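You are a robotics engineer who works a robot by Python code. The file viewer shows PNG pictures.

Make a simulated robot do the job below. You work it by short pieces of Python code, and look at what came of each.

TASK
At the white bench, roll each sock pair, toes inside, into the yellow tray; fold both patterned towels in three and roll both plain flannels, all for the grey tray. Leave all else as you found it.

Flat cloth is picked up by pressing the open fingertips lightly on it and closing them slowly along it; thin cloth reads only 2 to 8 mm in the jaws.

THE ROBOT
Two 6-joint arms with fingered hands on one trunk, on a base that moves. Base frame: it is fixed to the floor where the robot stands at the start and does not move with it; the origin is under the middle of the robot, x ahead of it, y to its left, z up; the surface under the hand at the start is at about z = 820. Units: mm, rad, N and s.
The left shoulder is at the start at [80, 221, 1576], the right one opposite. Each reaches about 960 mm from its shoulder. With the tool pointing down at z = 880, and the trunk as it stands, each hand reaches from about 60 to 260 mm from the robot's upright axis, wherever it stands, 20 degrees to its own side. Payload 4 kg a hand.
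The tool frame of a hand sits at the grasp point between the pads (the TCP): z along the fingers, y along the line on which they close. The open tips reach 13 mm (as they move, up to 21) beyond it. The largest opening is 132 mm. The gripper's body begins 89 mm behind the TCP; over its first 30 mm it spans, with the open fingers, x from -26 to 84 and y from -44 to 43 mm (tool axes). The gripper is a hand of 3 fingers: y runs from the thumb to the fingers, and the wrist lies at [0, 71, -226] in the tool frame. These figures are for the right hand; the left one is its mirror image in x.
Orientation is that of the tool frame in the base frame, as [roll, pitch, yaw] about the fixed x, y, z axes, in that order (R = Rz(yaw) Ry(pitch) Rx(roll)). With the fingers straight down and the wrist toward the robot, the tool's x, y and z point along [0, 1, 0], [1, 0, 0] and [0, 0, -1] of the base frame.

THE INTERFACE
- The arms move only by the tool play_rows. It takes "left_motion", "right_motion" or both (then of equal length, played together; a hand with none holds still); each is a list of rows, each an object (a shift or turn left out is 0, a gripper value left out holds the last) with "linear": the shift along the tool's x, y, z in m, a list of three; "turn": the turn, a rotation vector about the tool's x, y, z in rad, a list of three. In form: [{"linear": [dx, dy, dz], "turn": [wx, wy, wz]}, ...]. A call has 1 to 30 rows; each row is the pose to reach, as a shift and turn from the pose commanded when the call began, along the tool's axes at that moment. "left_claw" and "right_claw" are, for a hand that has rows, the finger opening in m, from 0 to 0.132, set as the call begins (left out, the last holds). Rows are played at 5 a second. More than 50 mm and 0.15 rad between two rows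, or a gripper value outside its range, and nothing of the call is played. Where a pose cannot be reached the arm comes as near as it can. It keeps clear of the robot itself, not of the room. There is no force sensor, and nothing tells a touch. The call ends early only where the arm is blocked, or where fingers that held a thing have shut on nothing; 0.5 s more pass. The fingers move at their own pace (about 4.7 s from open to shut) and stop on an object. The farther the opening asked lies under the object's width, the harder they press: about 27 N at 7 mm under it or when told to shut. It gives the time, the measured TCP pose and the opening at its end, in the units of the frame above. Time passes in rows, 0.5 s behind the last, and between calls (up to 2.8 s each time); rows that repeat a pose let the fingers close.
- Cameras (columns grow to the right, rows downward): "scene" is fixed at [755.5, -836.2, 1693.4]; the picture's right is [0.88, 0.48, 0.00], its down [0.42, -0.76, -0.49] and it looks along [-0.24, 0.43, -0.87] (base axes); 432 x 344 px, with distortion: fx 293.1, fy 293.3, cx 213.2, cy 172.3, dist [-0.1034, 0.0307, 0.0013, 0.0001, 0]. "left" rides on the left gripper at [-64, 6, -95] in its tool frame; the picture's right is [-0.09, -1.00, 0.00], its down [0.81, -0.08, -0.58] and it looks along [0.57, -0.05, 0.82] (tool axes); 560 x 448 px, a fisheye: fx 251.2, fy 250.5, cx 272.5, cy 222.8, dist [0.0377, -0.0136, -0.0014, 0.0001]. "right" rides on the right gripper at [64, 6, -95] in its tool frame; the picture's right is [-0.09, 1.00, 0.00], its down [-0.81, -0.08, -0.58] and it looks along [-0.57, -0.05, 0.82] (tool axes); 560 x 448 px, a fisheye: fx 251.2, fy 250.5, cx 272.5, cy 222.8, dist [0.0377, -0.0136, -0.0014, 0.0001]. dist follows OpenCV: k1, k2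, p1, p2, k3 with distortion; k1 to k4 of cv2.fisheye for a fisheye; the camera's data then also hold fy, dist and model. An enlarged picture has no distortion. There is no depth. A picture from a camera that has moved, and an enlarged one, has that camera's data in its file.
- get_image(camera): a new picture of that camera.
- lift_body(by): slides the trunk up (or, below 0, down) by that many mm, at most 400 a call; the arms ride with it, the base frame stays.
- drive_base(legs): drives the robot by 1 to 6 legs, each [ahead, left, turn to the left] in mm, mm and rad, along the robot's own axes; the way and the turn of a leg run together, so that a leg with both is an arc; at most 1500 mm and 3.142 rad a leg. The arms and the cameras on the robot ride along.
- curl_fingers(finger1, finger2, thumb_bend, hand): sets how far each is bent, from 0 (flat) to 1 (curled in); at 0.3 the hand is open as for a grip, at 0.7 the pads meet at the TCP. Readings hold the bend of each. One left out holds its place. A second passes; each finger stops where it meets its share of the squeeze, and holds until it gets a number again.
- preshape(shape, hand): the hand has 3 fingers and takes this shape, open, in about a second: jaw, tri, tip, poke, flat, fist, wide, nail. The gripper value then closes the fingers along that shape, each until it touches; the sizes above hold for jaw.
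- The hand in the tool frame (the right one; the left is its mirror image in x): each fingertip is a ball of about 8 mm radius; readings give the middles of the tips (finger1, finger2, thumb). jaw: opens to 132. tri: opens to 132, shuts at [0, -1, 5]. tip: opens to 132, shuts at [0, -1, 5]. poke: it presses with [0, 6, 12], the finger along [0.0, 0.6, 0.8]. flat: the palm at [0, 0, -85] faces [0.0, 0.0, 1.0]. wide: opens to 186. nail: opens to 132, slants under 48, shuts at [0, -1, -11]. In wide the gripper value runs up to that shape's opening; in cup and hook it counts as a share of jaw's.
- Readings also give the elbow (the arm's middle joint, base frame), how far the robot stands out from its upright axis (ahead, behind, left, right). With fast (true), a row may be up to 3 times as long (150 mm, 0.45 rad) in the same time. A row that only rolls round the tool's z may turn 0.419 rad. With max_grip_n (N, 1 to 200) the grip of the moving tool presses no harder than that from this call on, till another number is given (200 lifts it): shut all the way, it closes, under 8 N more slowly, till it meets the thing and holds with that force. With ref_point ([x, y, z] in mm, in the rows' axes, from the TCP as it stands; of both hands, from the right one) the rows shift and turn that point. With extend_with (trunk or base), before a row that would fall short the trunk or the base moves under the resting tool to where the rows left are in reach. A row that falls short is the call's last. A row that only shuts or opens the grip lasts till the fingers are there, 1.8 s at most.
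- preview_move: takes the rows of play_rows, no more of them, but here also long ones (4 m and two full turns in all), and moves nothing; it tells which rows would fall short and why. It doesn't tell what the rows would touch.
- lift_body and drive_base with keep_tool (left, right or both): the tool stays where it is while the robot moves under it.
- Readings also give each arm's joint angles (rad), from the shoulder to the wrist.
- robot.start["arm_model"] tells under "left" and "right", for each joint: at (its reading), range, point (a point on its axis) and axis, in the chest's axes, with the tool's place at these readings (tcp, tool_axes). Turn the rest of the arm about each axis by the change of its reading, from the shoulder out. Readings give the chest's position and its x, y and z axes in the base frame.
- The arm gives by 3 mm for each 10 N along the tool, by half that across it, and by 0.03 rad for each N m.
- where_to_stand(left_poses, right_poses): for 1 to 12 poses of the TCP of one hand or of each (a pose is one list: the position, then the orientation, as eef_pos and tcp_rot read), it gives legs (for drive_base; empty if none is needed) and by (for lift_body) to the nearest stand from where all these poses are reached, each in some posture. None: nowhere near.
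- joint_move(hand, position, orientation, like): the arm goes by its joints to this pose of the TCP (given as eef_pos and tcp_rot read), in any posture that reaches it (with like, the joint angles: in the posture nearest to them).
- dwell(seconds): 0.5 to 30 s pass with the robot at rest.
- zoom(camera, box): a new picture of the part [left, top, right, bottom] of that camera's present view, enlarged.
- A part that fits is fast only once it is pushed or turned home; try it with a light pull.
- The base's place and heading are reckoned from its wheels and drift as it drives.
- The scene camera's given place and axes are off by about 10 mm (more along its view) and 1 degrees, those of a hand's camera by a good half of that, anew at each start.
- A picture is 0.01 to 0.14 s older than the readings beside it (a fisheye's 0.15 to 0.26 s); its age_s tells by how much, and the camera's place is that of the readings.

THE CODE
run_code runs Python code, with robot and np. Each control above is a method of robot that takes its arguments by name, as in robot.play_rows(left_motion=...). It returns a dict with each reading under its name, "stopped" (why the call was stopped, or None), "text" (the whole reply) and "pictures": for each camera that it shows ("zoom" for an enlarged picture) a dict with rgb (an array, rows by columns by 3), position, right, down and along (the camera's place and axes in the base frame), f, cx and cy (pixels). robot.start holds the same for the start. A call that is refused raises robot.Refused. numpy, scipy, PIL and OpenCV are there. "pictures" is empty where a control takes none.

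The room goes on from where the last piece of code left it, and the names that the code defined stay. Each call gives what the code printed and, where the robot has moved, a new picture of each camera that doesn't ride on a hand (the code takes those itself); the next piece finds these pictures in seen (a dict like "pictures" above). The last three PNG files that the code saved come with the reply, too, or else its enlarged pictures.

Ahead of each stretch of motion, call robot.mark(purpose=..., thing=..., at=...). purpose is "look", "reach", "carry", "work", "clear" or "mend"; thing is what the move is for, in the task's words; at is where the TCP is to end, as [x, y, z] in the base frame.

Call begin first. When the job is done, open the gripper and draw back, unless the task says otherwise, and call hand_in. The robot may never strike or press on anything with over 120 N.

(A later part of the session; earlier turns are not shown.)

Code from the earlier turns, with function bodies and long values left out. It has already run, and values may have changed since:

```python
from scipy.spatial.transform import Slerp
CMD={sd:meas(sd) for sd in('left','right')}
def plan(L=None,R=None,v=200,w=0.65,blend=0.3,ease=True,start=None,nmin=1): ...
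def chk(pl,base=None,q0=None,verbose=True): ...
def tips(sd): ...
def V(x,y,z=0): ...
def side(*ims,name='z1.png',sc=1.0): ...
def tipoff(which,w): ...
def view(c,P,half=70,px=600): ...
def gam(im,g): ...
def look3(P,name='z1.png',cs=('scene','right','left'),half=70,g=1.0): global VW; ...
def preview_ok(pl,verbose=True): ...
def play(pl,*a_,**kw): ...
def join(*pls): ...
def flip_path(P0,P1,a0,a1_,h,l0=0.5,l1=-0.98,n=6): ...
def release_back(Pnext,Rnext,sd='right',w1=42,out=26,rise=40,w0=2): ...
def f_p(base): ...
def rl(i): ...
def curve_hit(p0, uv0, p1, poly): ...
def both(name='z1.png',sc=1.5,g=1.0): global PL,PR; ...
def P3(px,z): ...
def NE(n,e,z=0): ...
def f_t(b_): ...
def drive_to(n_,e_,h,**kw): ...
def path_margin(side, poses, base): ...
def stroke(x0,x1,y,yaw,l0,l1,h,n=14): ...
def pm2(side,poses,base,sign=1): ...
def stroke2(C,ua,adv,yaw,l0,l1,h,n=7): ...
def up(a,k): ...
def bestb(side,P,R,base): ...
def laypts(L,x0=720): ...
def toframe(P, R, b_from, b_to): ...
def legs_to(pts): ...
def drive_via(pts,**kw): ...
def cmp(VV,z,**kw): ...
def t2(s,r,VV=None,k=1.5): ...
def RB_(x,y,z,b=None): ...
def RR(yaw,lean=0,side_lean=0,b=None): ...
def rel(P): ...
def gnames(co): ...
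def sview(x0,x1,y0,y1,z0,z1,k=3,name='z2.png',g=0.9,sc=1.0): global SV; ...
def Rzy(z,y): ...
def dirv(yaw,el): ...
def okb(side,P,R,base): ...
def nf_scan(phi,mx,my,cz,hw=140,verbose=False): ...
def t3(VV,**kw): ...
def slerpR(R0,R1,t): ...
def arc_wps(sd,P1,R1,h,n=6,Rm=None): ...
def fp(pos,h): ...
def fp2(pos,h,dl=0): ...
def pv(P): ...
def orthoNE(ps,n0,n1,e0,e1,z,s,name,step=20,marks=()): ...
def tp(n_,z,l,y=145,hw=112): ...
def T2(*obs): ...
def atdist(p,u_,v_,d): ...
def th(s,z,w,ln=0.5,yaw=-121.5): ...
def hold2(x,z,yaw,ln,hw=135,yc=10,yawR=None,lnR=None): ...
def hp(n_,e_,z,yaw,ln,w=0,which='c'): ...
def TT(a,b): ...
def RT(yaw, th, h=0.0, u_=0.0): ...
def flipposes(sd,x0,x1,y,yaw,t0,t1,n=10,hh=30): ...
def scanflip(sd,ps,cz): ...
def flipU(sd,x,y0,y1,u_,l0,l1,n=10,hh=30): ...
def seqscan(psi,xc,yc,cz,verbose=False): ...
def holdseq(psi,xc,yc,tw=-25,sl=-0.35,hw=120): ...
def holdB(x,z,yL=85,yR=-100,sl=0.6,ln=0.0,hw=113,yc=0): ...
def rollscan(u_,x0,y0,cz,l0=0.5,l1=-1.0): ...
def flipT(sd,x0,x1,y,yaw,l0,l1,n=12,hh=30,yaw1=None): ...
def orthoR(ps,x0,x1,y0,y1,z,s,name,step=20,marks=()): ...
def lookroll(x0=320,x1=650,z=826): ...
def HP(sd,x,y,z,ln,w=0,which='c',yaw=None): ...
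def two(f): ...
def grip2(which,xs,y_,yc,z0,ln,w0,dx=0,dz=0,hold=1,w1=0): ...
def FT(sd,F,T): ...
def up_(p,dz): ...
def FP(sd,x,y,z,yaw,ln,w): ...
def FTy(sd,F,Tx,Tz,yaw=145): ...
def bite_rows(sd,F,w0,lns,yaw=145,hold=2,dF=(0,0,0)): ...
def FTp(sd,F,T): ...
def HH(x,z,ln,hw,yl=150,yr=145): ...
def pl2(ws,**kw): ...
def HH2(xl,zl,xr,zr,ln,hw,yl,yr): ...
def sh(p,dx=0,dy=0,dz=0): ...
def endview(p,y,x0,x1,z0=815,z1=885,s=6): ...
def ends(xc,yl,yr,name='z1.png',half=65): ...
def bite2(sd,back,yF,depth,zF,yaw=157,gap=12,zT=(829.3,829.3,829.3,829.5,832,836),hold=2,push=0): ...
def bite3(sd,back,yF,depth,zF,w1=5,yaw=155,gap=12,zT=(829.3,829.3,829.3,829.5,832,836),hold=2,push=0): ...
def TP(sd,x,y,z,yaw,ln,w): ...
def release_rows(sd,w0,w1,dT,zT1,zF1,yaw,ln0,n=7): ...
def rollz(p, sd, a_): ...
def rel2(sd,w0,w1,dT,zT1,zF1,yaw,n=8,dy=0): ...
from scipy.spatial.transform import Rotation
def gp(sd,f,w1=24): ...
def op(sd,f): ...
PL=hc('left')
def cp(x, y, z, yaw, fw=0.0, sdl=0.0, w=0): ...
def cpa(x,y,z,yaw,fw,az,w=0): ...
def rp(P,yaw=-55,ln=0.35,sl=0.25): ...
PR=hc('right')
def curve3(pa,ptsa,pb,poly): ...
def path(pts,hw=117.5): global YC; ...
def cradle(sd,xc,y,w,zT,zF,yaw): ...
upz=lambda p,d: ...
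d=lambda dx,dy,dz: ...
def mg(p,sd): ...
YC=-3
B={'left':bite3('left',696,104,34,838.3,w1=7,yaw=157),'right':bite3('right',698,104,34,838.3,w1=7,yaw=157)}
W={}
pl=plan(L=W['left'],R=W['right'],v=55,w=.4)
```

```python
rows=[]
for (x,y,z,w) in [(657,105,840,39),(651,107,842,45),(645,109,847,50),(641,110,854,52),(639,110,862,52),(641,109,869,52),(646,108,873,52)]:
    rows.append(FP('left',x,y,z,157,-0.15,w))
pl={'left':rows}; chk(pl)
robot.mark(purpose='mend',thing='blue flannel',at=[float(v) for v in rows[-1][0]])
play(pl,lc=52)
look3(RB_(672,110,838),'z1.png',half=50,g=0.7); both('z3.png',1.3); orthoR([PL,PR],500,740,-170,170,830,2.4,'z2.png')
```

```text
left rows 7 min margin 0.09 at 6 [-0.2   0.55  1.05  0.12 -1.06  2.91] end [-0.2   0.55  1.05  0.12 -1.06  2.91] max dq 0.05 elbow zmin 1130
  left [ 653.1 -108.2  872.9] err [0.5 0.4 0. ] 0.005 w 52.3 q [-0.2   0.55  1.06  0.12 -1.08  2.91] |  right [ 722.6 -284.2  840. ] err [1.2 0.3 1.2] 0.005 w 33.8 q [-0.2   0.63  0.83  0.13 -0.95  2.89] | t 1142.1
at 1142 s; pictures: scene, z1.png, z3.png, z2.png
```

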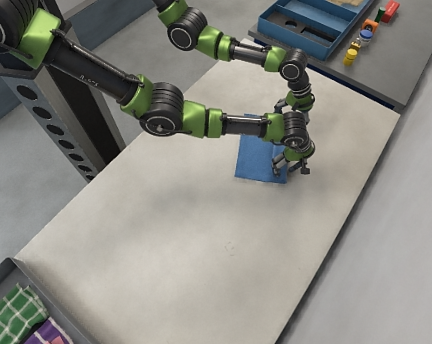

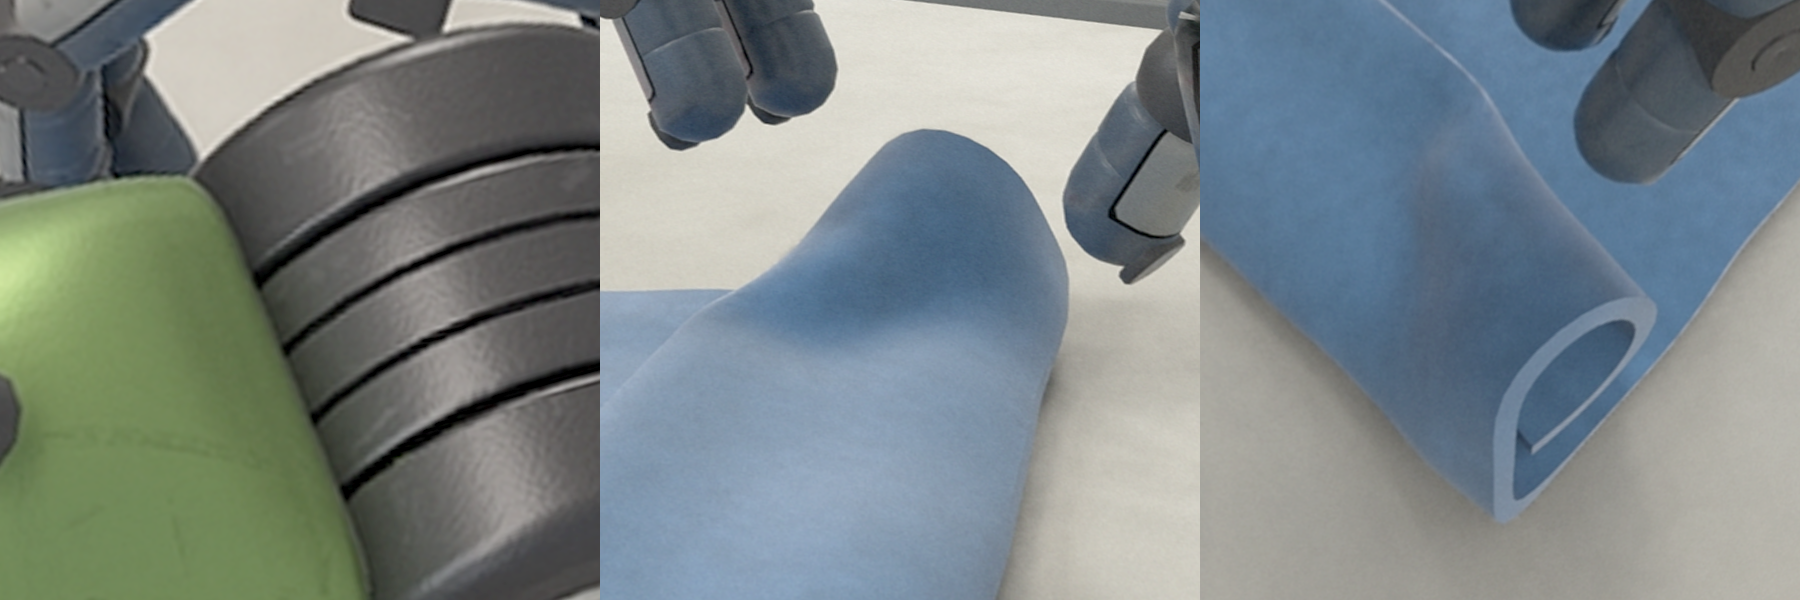

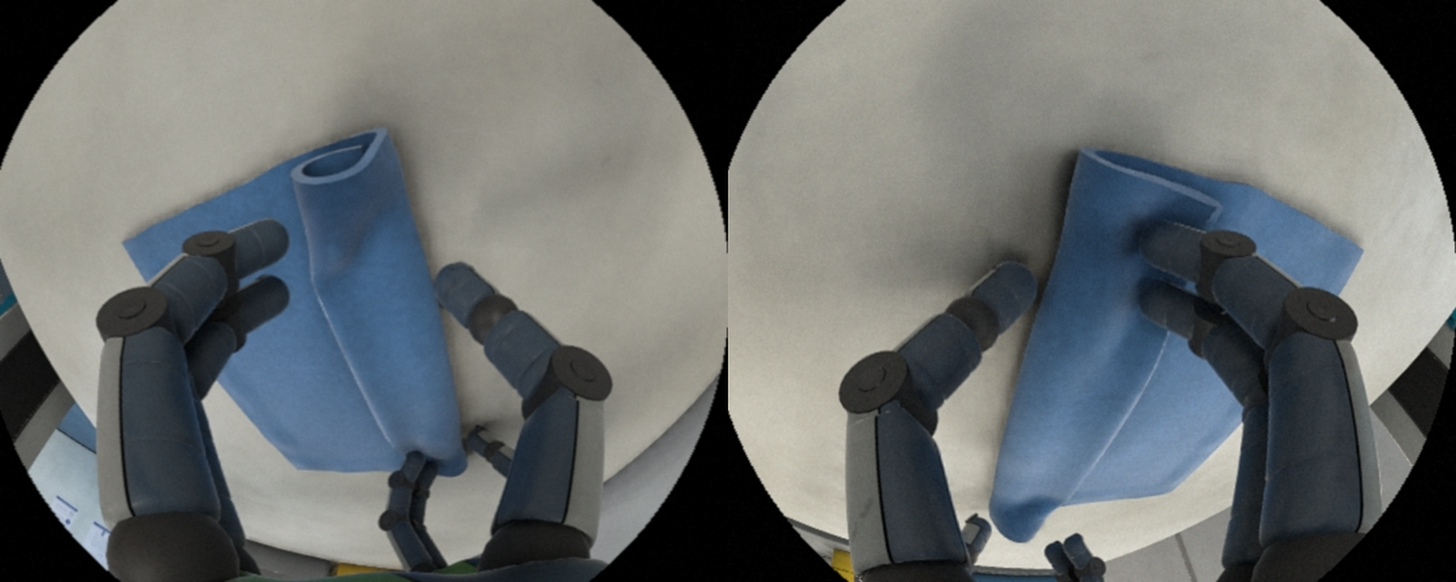

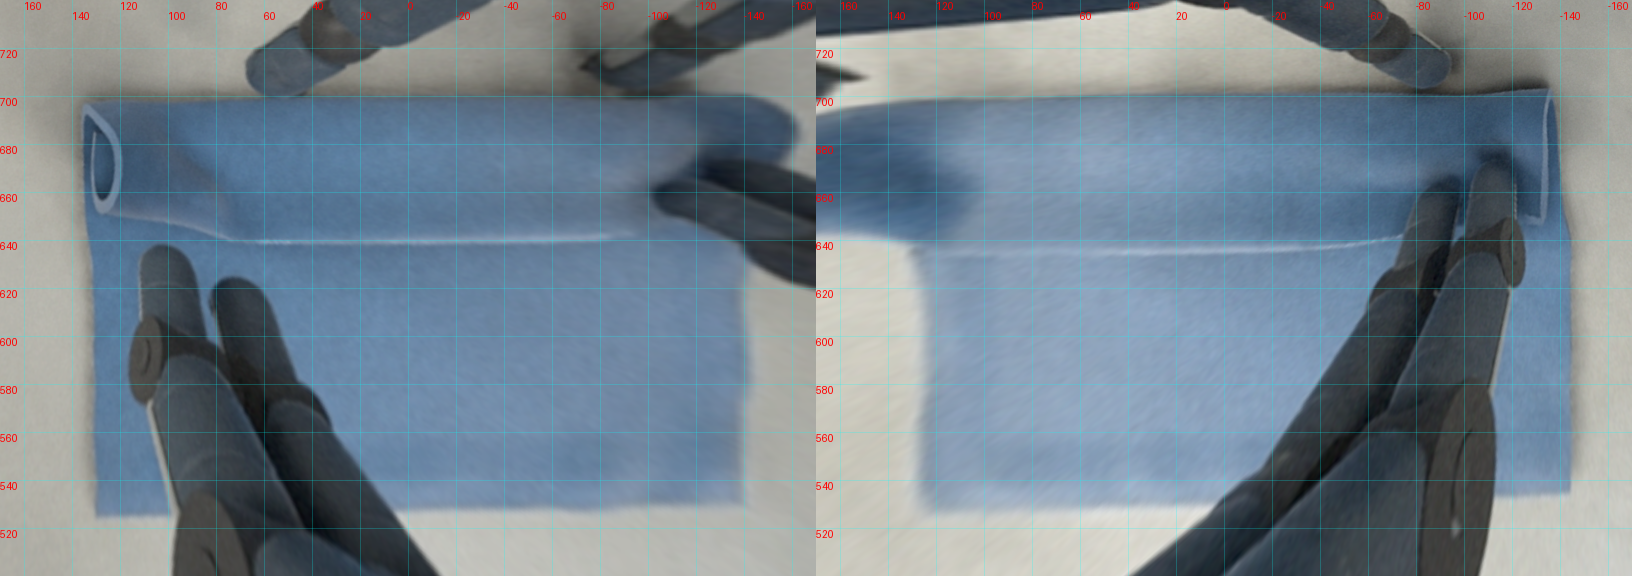

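```python
B['left']=bite3('left',698,104,34,838.3,w1=7,yaw=157); p=B['left'][0]
pl=plan(L=[(p[0]+d(10,0,34),p[1]),(p[0]+d(7,0,17),p[1]),p],v=45,w=.4); chk(pl)
robot.mark(purpose='reach',thing='blue flannel',at=[float(v) for v in p[0]])
play(pl,lc=B['left'][1])
look3(RB_(672,110,838),'z1.png',half=50,g=0.7); both('z3.png',1.3)
```

```text
left rows 9 min margin 0.09 at 0 [-0.2   0.56  1.04  0.12 -1.06  2.91] end [-0.2   0.64  0.8   0.12 -0.93  2.89] max dq 0.07 elbow zmin 1136
  left [ 664.  -105.5  839.9] err [1.7 0.5 1.1] 0.003 w 33.4 q [-0.2   0.63  0.82  0.13 -0.94  2.89] |  right [ 722.4 -284.4  839.9] err [1.  0.1 1.1] 0.004 w 33.8 q [-0.2   0.63  0.82  0.13 -0.95  2.89] | t 1144.6
at 1145 s; pictures: scene, z1.png, z3.png
```

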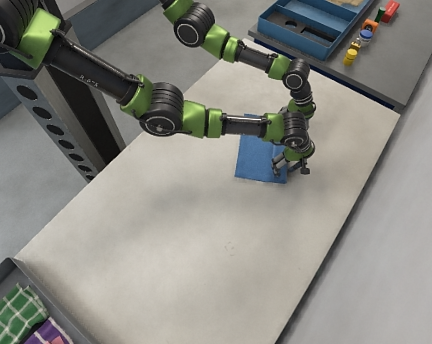

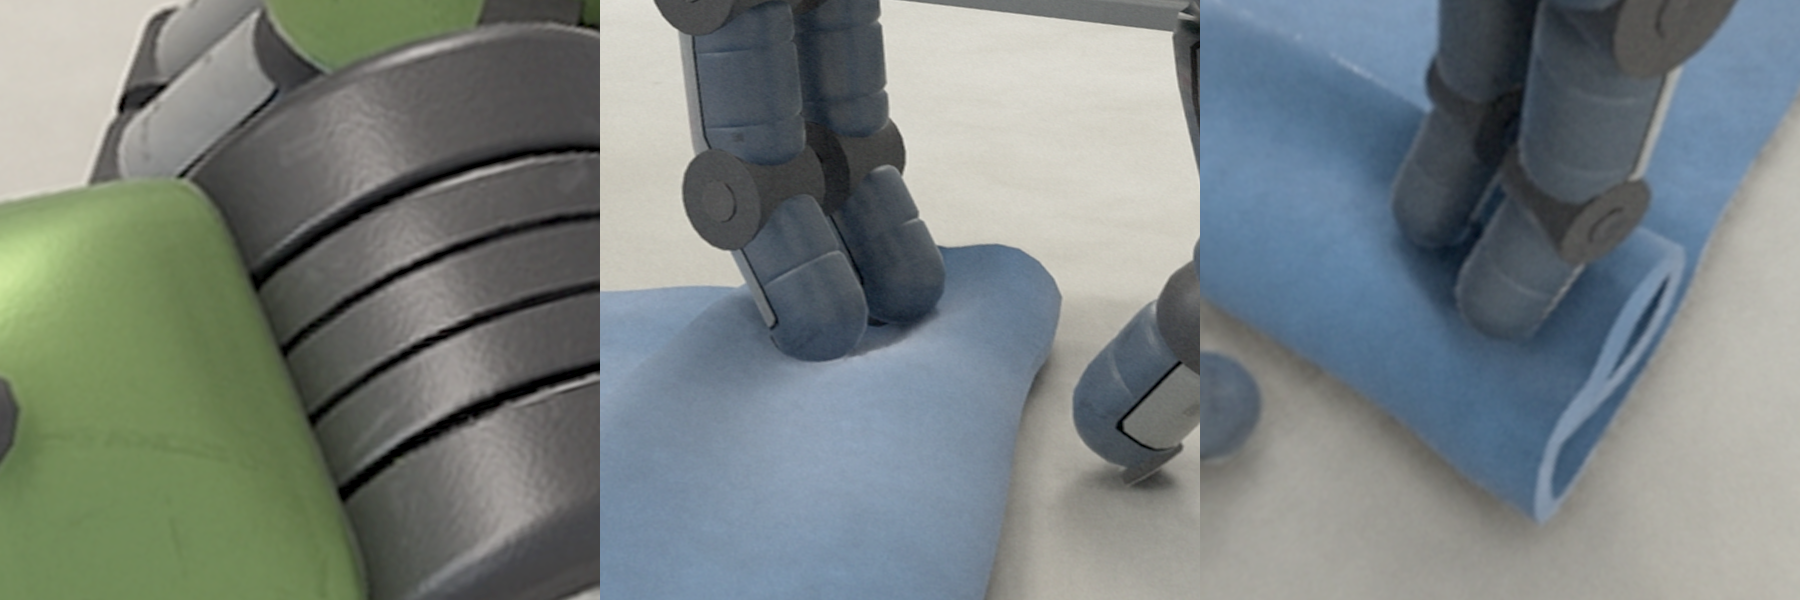

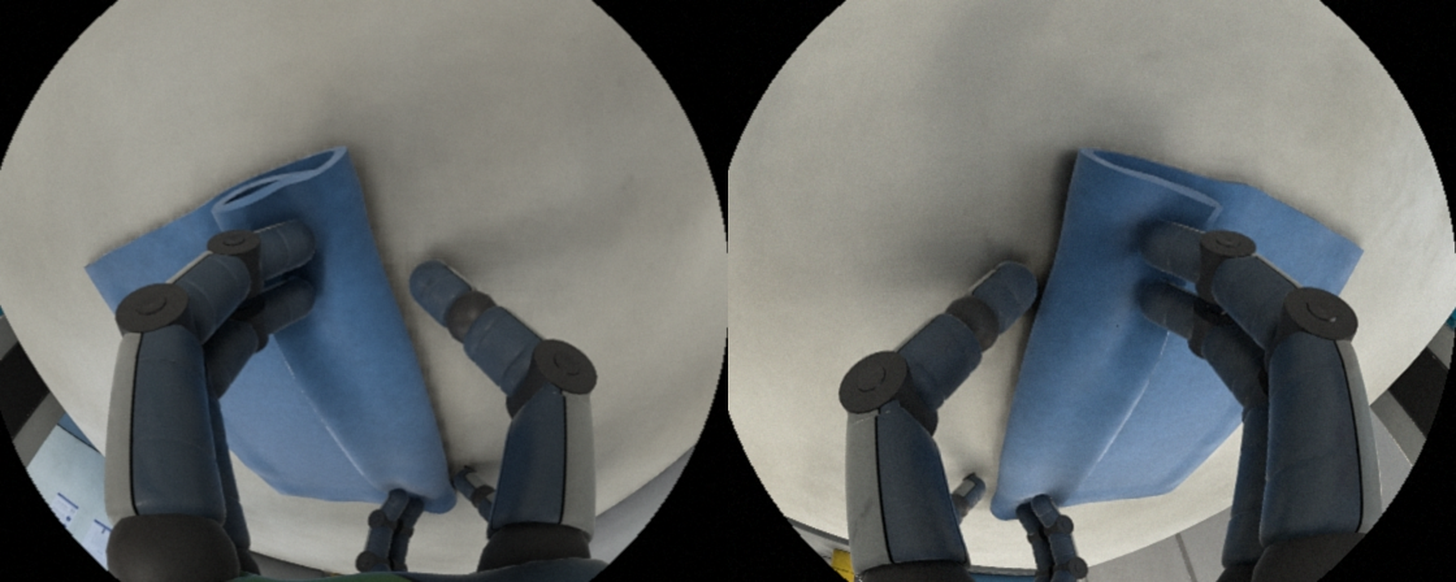

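```python
orthoR([PL,PR],500,740,-170,170,828,2.4,'z2.png')
rows={sd:B[sd][2] for sd in B}; chk(rows)
play(rows,lc=7,rc=7)
for sd in('left','right'): print(sd,[rel(t).round(1) for t in tips(sd)])
both('z3.png',1.3); look3(RB_(670,-3,838),'z1.png',half=90,g=0.7)
```

```text
left rows 8 min margin 0.10 at 3 [-0.2   0.67  0.75  0.1  -0.98  2.9 ] end [-0.19  0.51  1.02  0.15 -0.95  2.88] max dq 0.17 elbow zmin 1125
right rows 8 min margin 0.11 at 3 [-0.2   0.67  0.76  0.11 -0.98  2.9 ] end [-0.18  0.51  1.02  0.15 -0.95  2.87] max dq 0.17 elbow zmin 1125
  left [ 650.  -106.2  843. ] err [ 1.4 -1.3  0.8] 0.003 w 9.6 q [-0.19  0.51  1.03  0.15 -0.95  2.88] |  right [ 712.2 -291.8  843.4] err [1.1 1.7 1.2] 0.005 w 9.6 q [-0.19  0.51  1.04  0.15 -0.95  2.88] | t 1146.8
left [array([671.6, 109.5, 840.6]), array([662.6,  87.2, 841.3]), array([683.4,  91.7, 840.5])]
right [array([ 671.7, -116.1,  841. ]), array([662.7, -93.8, 840.5]), array([683.9, -97.9, 840.9])]
at 1147 s; pictures: scene, z2.png, z3.png, z1.png
```

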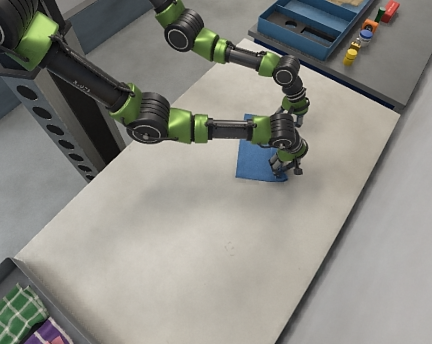

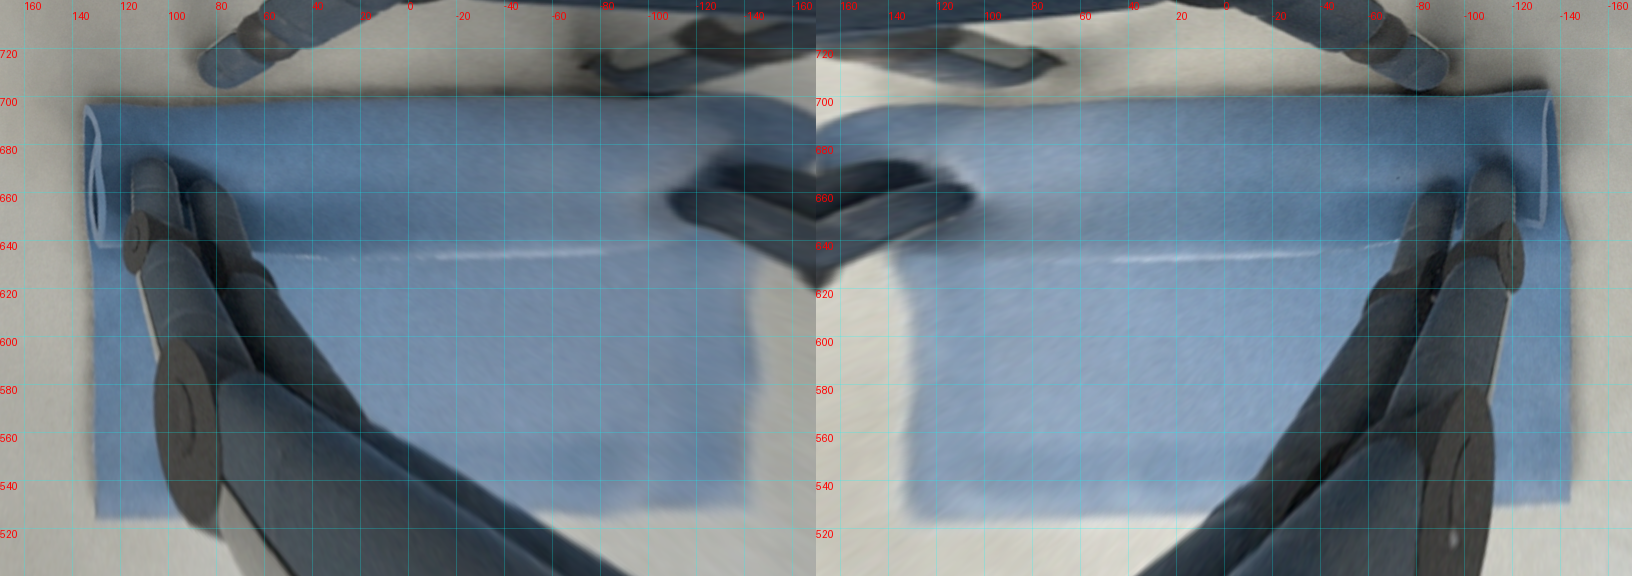

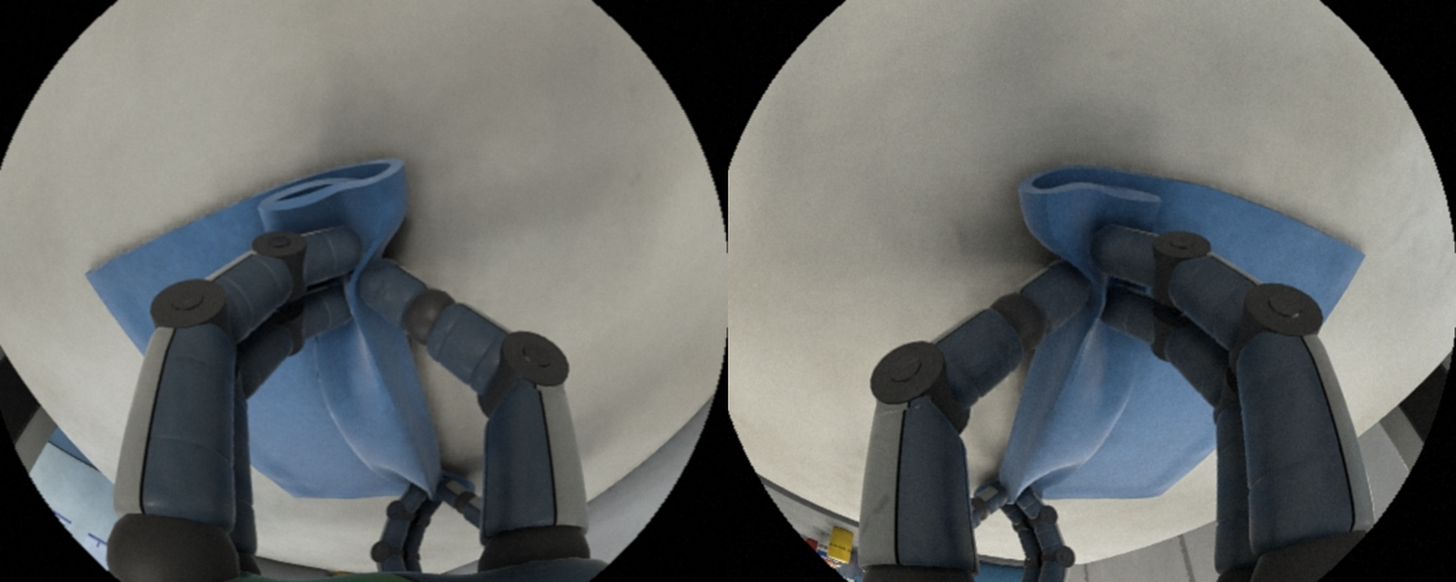

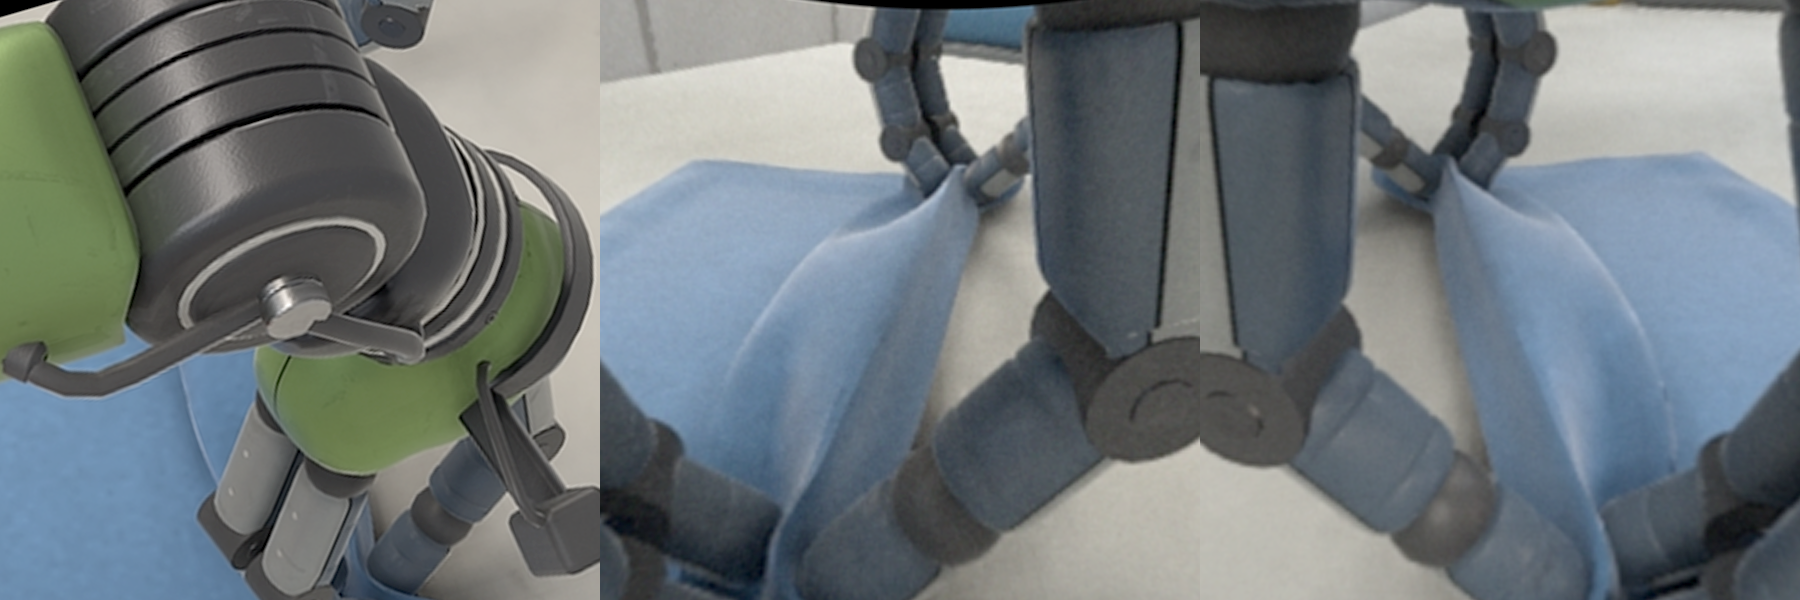

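```python
c={sd:rel(CMD[sd][0]+CMD[sd][1]@V(0,0,5)) for sd in CMD}; print(c)
hw=(c['left'][1]-c['right'][1])/2; x0=c['left'][0]
ws=[HH(x0-3,852,.15,hw,157,157),HH(x0-24,865,.48,hw,157,157),HH(x0-50,861,.72,hw,157,157),HH(x0-72,851,.74,hw,157,157),HH(x0-80,844,.62,hw,157,157)]
pl=pl2(ws,v=55,w=.42); chk(pl)
robot.mark(purpose='work',thing='blue flannel',at=[float(v) for v in pl['left'][-1][0]])
play(pl)
for sd in('left','right'): print(sd,[rel(t).round(1) for t in tips(sd)])
look3(RB_(610,-125,838),'z1.png',half=55,g=0.7); VWr=VW
look3(RB_(610,118,838),'z2.png',half=55,g=0.7); VWl=VW
look3(RB_(605,-3,838),'z3.png',half=80,g=0.7); VWm=VW
```

```text
{'left': array([674.53498312,  96.52816497, 837.17446809]), 'right': array([ 674.53498312, -102.52816497,  837.17446809])}
left rows 16 min margin 0.13 at 0 [-0.19  0.5   1.04  0.15 -0.94  2.88] end [-0.14 -0.1   1.59  0.96 -0.31  2.14] max dq 0.35 elbow zmin 1057
right rows 16 min margin 0.14 at 0 [-0.18  0.5   1.04  0.16 -0.94  2.87] end [-0.13 -0.1   1.59  0.98 -0.32  2.11] max dq 0.34 elbow zmin 1057
  left [ 570.4 -129.7  847.8] err [ 1.1  0.1 -0.3] 0.006 w 2.4 q [-0.14 -0.1   1.59  1.   -0.31  2.1 ] |  right [ 633.2 -320.6  848.3] err [0.6 0.3 0.2] 0.003 w 4.3 q [-0.14 -0.1   1.59  0.97 -0.31  2.13] | t 1150.5
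left [array([592.7, 110.2, 838. ]), array([583.5,  88.2, 838.2]), array([602.5,  93.4, 851. ])]
right [array([ 592.4, -116.2,  838.3]), array([582.2, -94.8, 837.6]), array([601.7, -99.3, 851.8])]
at 1150 s; pictures: scene, z1.png, z2.png, z3.png
```

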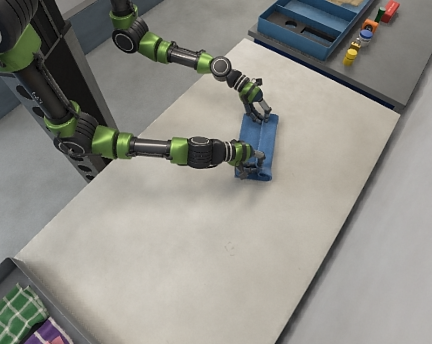

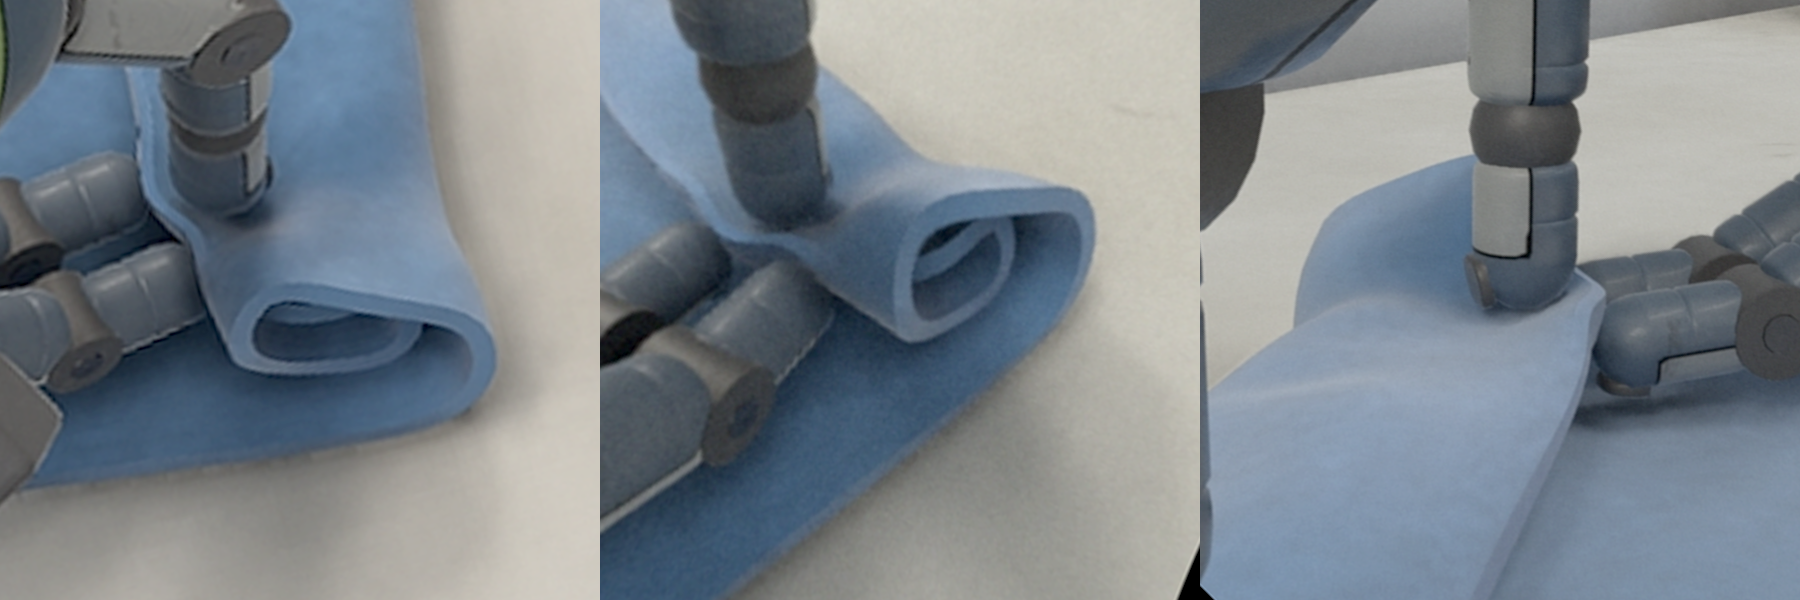

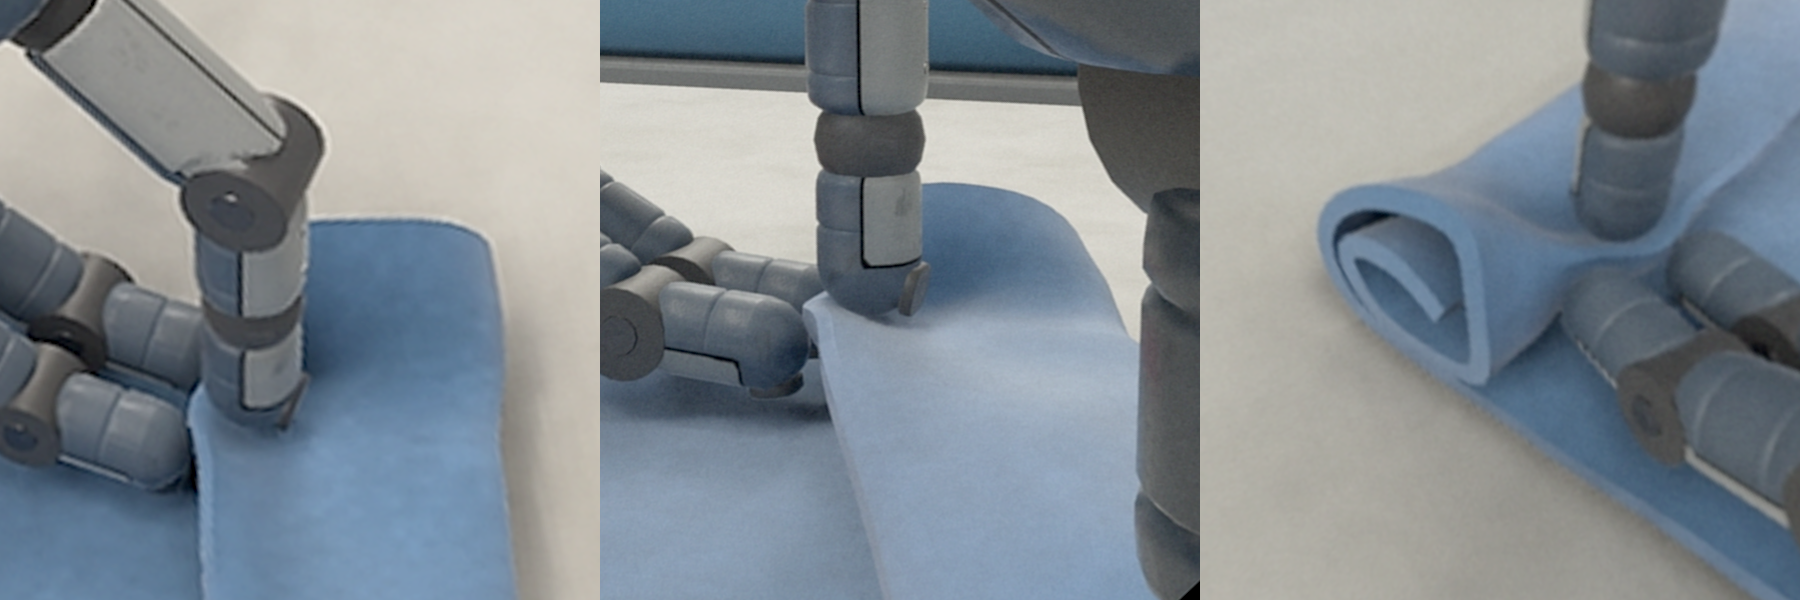

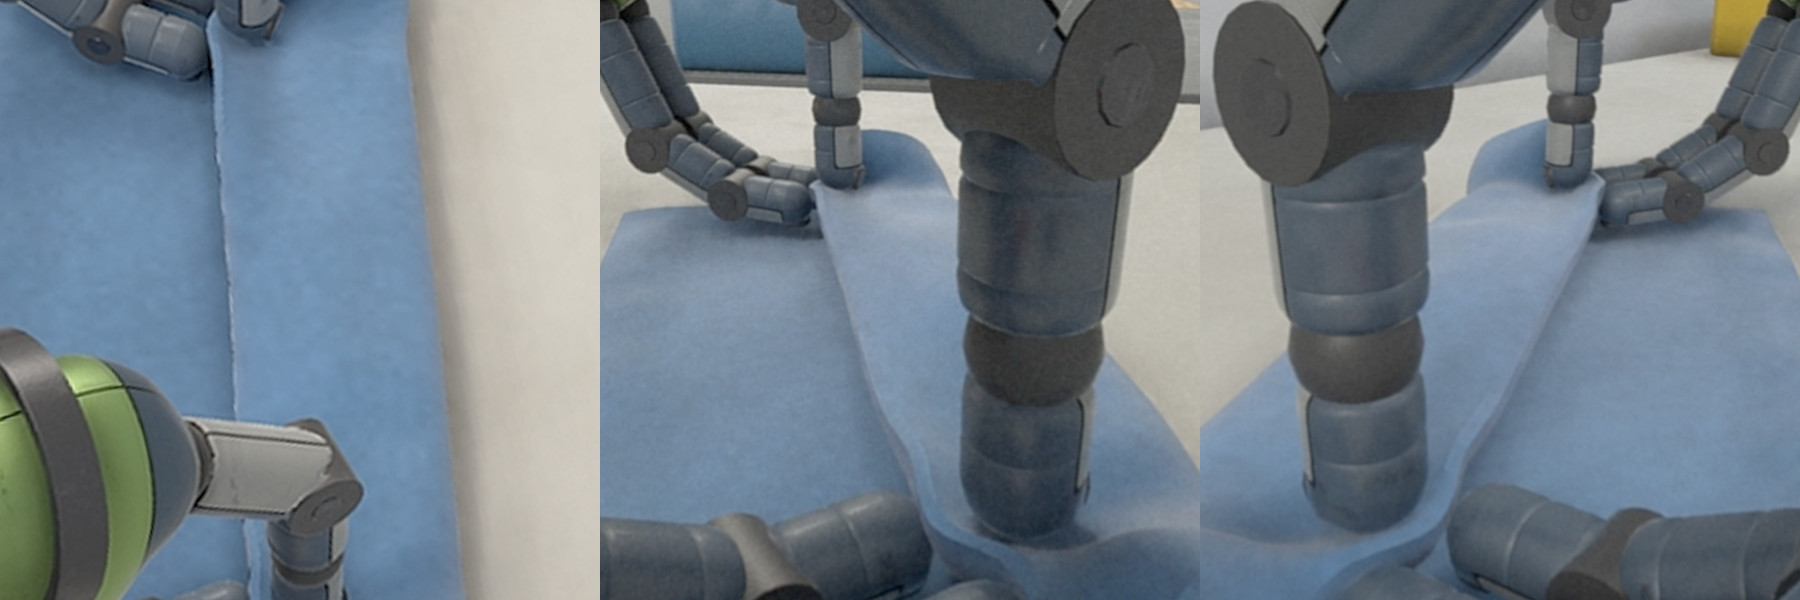

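```python
def thumb_release(w0,w1,zt1,zf1,dx=-2,yaw0=157,yaw1=155,n=9,dy=2):
    rows={}
    for sd,s_ in(('left',1),('right',-1)):
        P,R_=CMD[sd]; T0=rel(P+R_@tipoff('t',w0)); F0=rel(P+R_@tipoff('f',w0)); r_=[]
        for i in range(1,n+1):
            f=i/n; w=w0+(w1-w0)*f
            xt=T0[0]+np.interp(f,[0,.3,1],[0,dx,dx]); zt=np.interp(f,[0,.15,.55,1],[T0[2],T0[2]-.5,zt1+.5,zt1]); zf=np.interp(f,[0,.3,1],[F0[2],zf1,zf1])
            ln=np.arcsin((zt-zf)/(w+16.5)); r_.append(TP(sd,xt,s_*(T0[1]-YC)+dy*f,zt,yaw0+(yaw1-yaw0)*f,ln,w)); print(round(ln,2),end=' ')
        rows[sd]=r_; print(T0.round(1),F0.round(1))
    return rows
rows=thumb_release(4,46,843.5,838.5,n=8); chk(rows)
robot.mark(purpose='clear',thing='blue flannel',at=[float(v) for v in rows['left'][-1][0]])
play(rows,lc=46,rc=46)
for sd in('left','right'): print(sd,[rel(t).round(1) for t in tips(sd)])
both('z3.png',1.3); orthoR([PL,PR],470,710,-170,170,832,2.4,'z2.png')
a_=view('left',RB_(600,118,838),60); b_=view('right',RB_(600,-125,838),60); side(gam(a_['rgb'],.7),gam(b_['rgb'],.7),name='z1.png')
```

```text
0.47 0.33 0.23 0.15 0.12 0.1 0.09 0.08 [602.1  93.3 850.5] [587.   99.7 838.2]
0.47 0.33 0.23 0.15 0.12 0.1 0.09 0.08 [602.1 -99.3 850.5] [ 587.  -105.7  838.2]
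left rows 8 min margin 0.17 at 4 [-0.18  0.09  1.59  0.22 -0.89  2.83] end [-0.18  0.09  1.59  0.22 -0.94  2.82] max dq 0.19 elbow zmin 1057
right rows 8 min margin 0.18 at 4 [-0.17  0.09  1.59  0.23 -0.89  2.82] end [-0.17  0.09  1.6   0.23 -0.94  2.81] max dq 0.19 elbow zmin 1057
  left [ 546.9 -125.3  845.4] err [ 0.6  0.5 -0.1] 0.004 w 46.8 q [-0.17  0.08  1.61  0.23 -0.94  2.81] |  right [ 617.7 -337.3  846.1] err [1.1 0.6 0.6] 0.005 w 46.3 q [-0.17  0.08  1.61  0.23 -0.94  2.82] | t 1152.6
left [array([550. , 132.6, 838. ]), array([539. , 110.7, 837.5]), array([600.9,  94.5, 844.3])]
right [array([ 549.8, -138.8,  838.9]), array([ 540. , -116.6,  838.9]), array([ 601.7, -100.4,  844.8])]
at 1153 s; pictures: scene, z3.png, z2.png, z1.png
```

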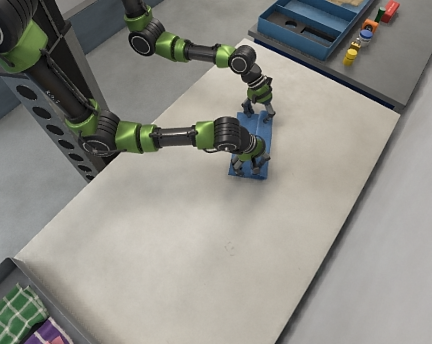

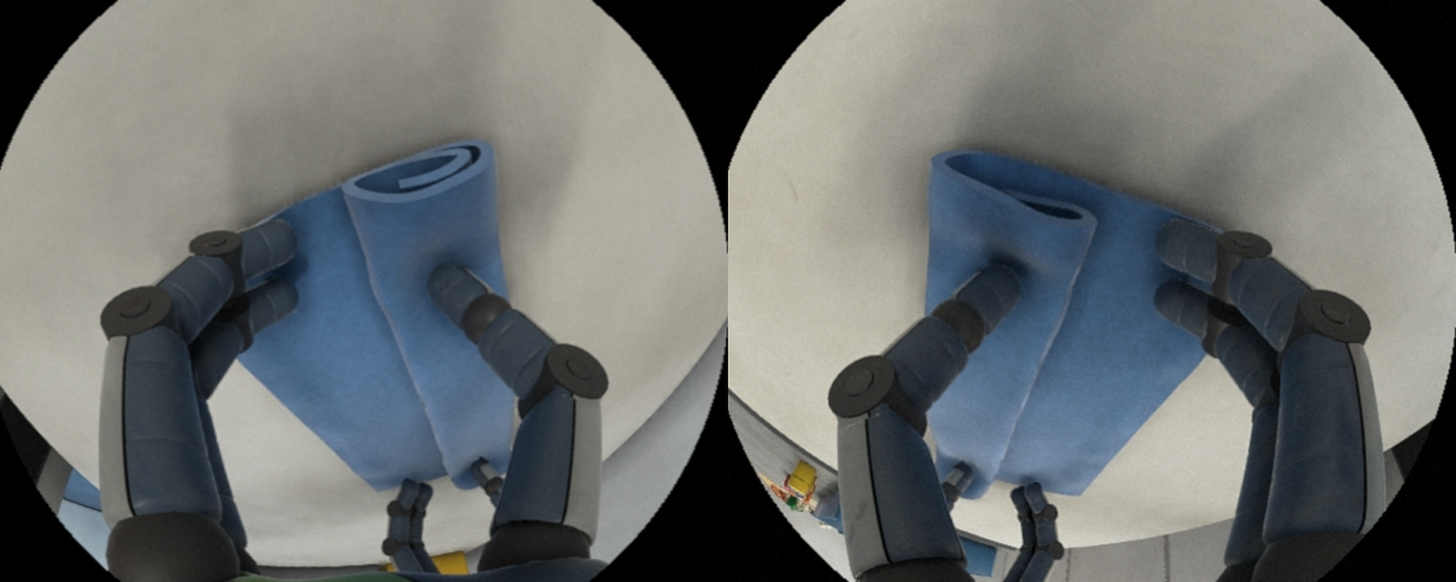

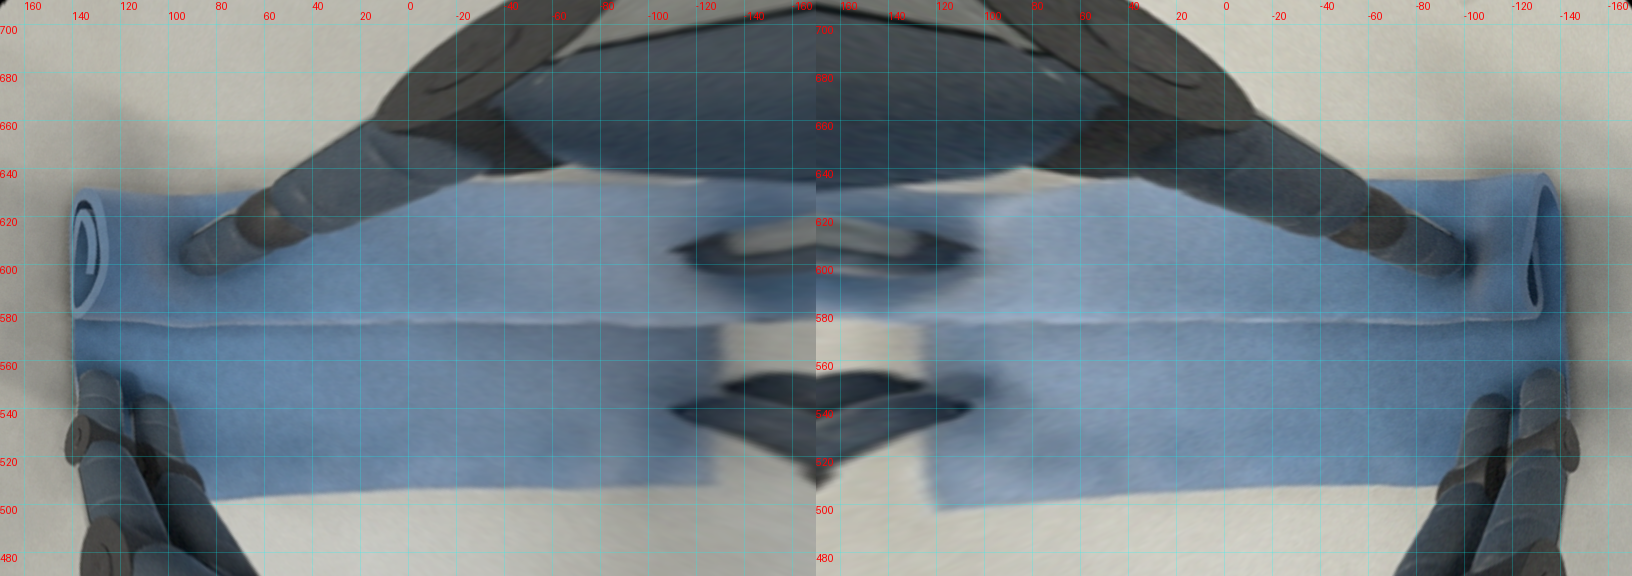

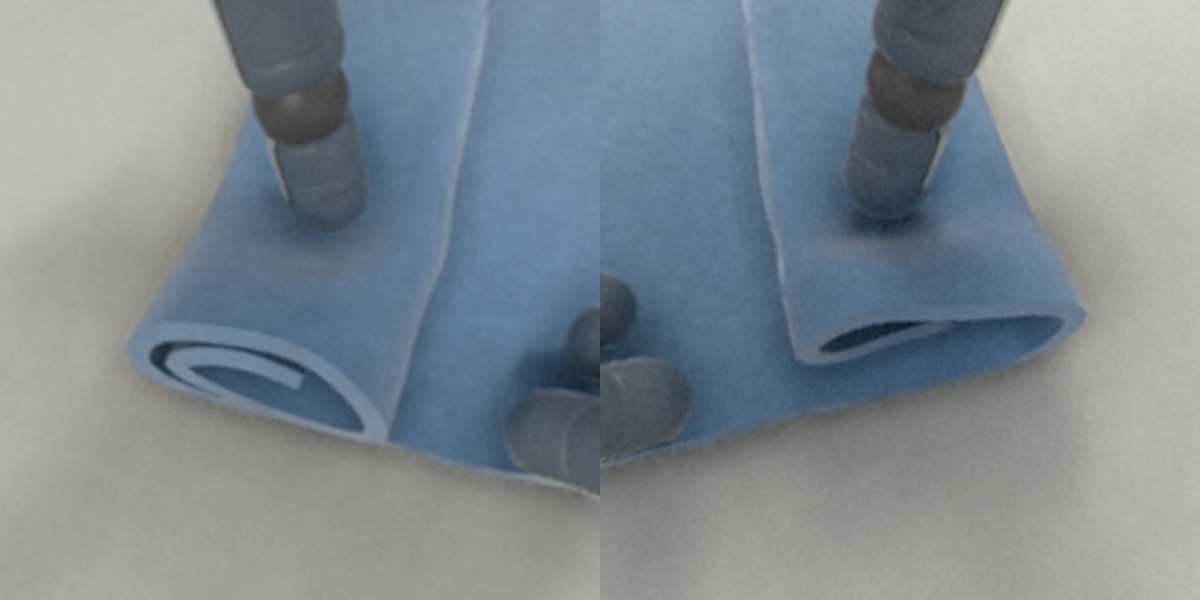

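```python
YC=-1
B={'left':bite3('left',630,104,35,842,w1=8,yaw=156),'right':bite3('right',635,104,36,842,w1=8,yaw=156)}
print([round(B[s][1],1) for s in B])
W={}
for sd in B:
    p=B[sd][0]
    W[sd]=[(CMD[sd][0]+d(2,0,20),CMD[sd][1]),((CMD[sd][0]+p[0])/2+d(4,0,32),Slerp([0,1],Rotation.from_matrix([CMD[sd][1],p[1]]))(0.5).as_matrix()),(p[0]+d(4,0,23),p[1]),p]
pl=plan(L=W['left'],R=W['right'],v=60,w=.45); chk(pl)
robot.mark(purpose='reach',thing='blue flannel',at=[float(v) for v in B['left'][0][0]])
play(pl,lc=B['left'][1],rc=B['right'][1])
for sd in('left','right'): print(sd,[rel(t).round(1) for t in tips(sd)])
both('z1.png',1.3); orthoR([PL,PR],470,710,-170,170,830,2.4,'z2.png')
```

```text
[np.float64(36.5), np.float64(37.6)]
left rows 11 min margin 0.07 at 7 [-0.23  0.44  1.2   0.09 -1.19  2.93] end [-0.23  0.44  1.14  0.09 -1.13  2.93] max dq 0.12 elbow zmin 1064
right rows 11 min margin 0.07 at 7 [-0.22  0.45  1.18  0.09 -1.18  2.93] end [-0.23  0.45  1.12  0.09 -1.12  2.93] max dq 0.12 elbow zmin 1063
  left [ 598.  -126.2  841.5] err [0.9 0.2 0.9] 0.003 w 37.0 q [-0.23  0.44  1.16  0.09 -1.14  2.93] |  right [ 660.8 -301.4  841.6] err [0.9 0.2 1. ] 0.004 w 36.7 q [-0.23  0.45  1.14  0.1  -1.13  2.93] | t 1155.8
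left [array([601. , 114.1, 842.9]), array([590.8,  91.4, 842.7]), array([642.7,  81.4, 831.3])]
right [array([ 604.8, -116.2,  843.6]), array([594.8, -94.1, 843.7]), array([648.3, -83.4, 831.2])]
at 1156 s; pictures: scene, z1.png, z2.png
```

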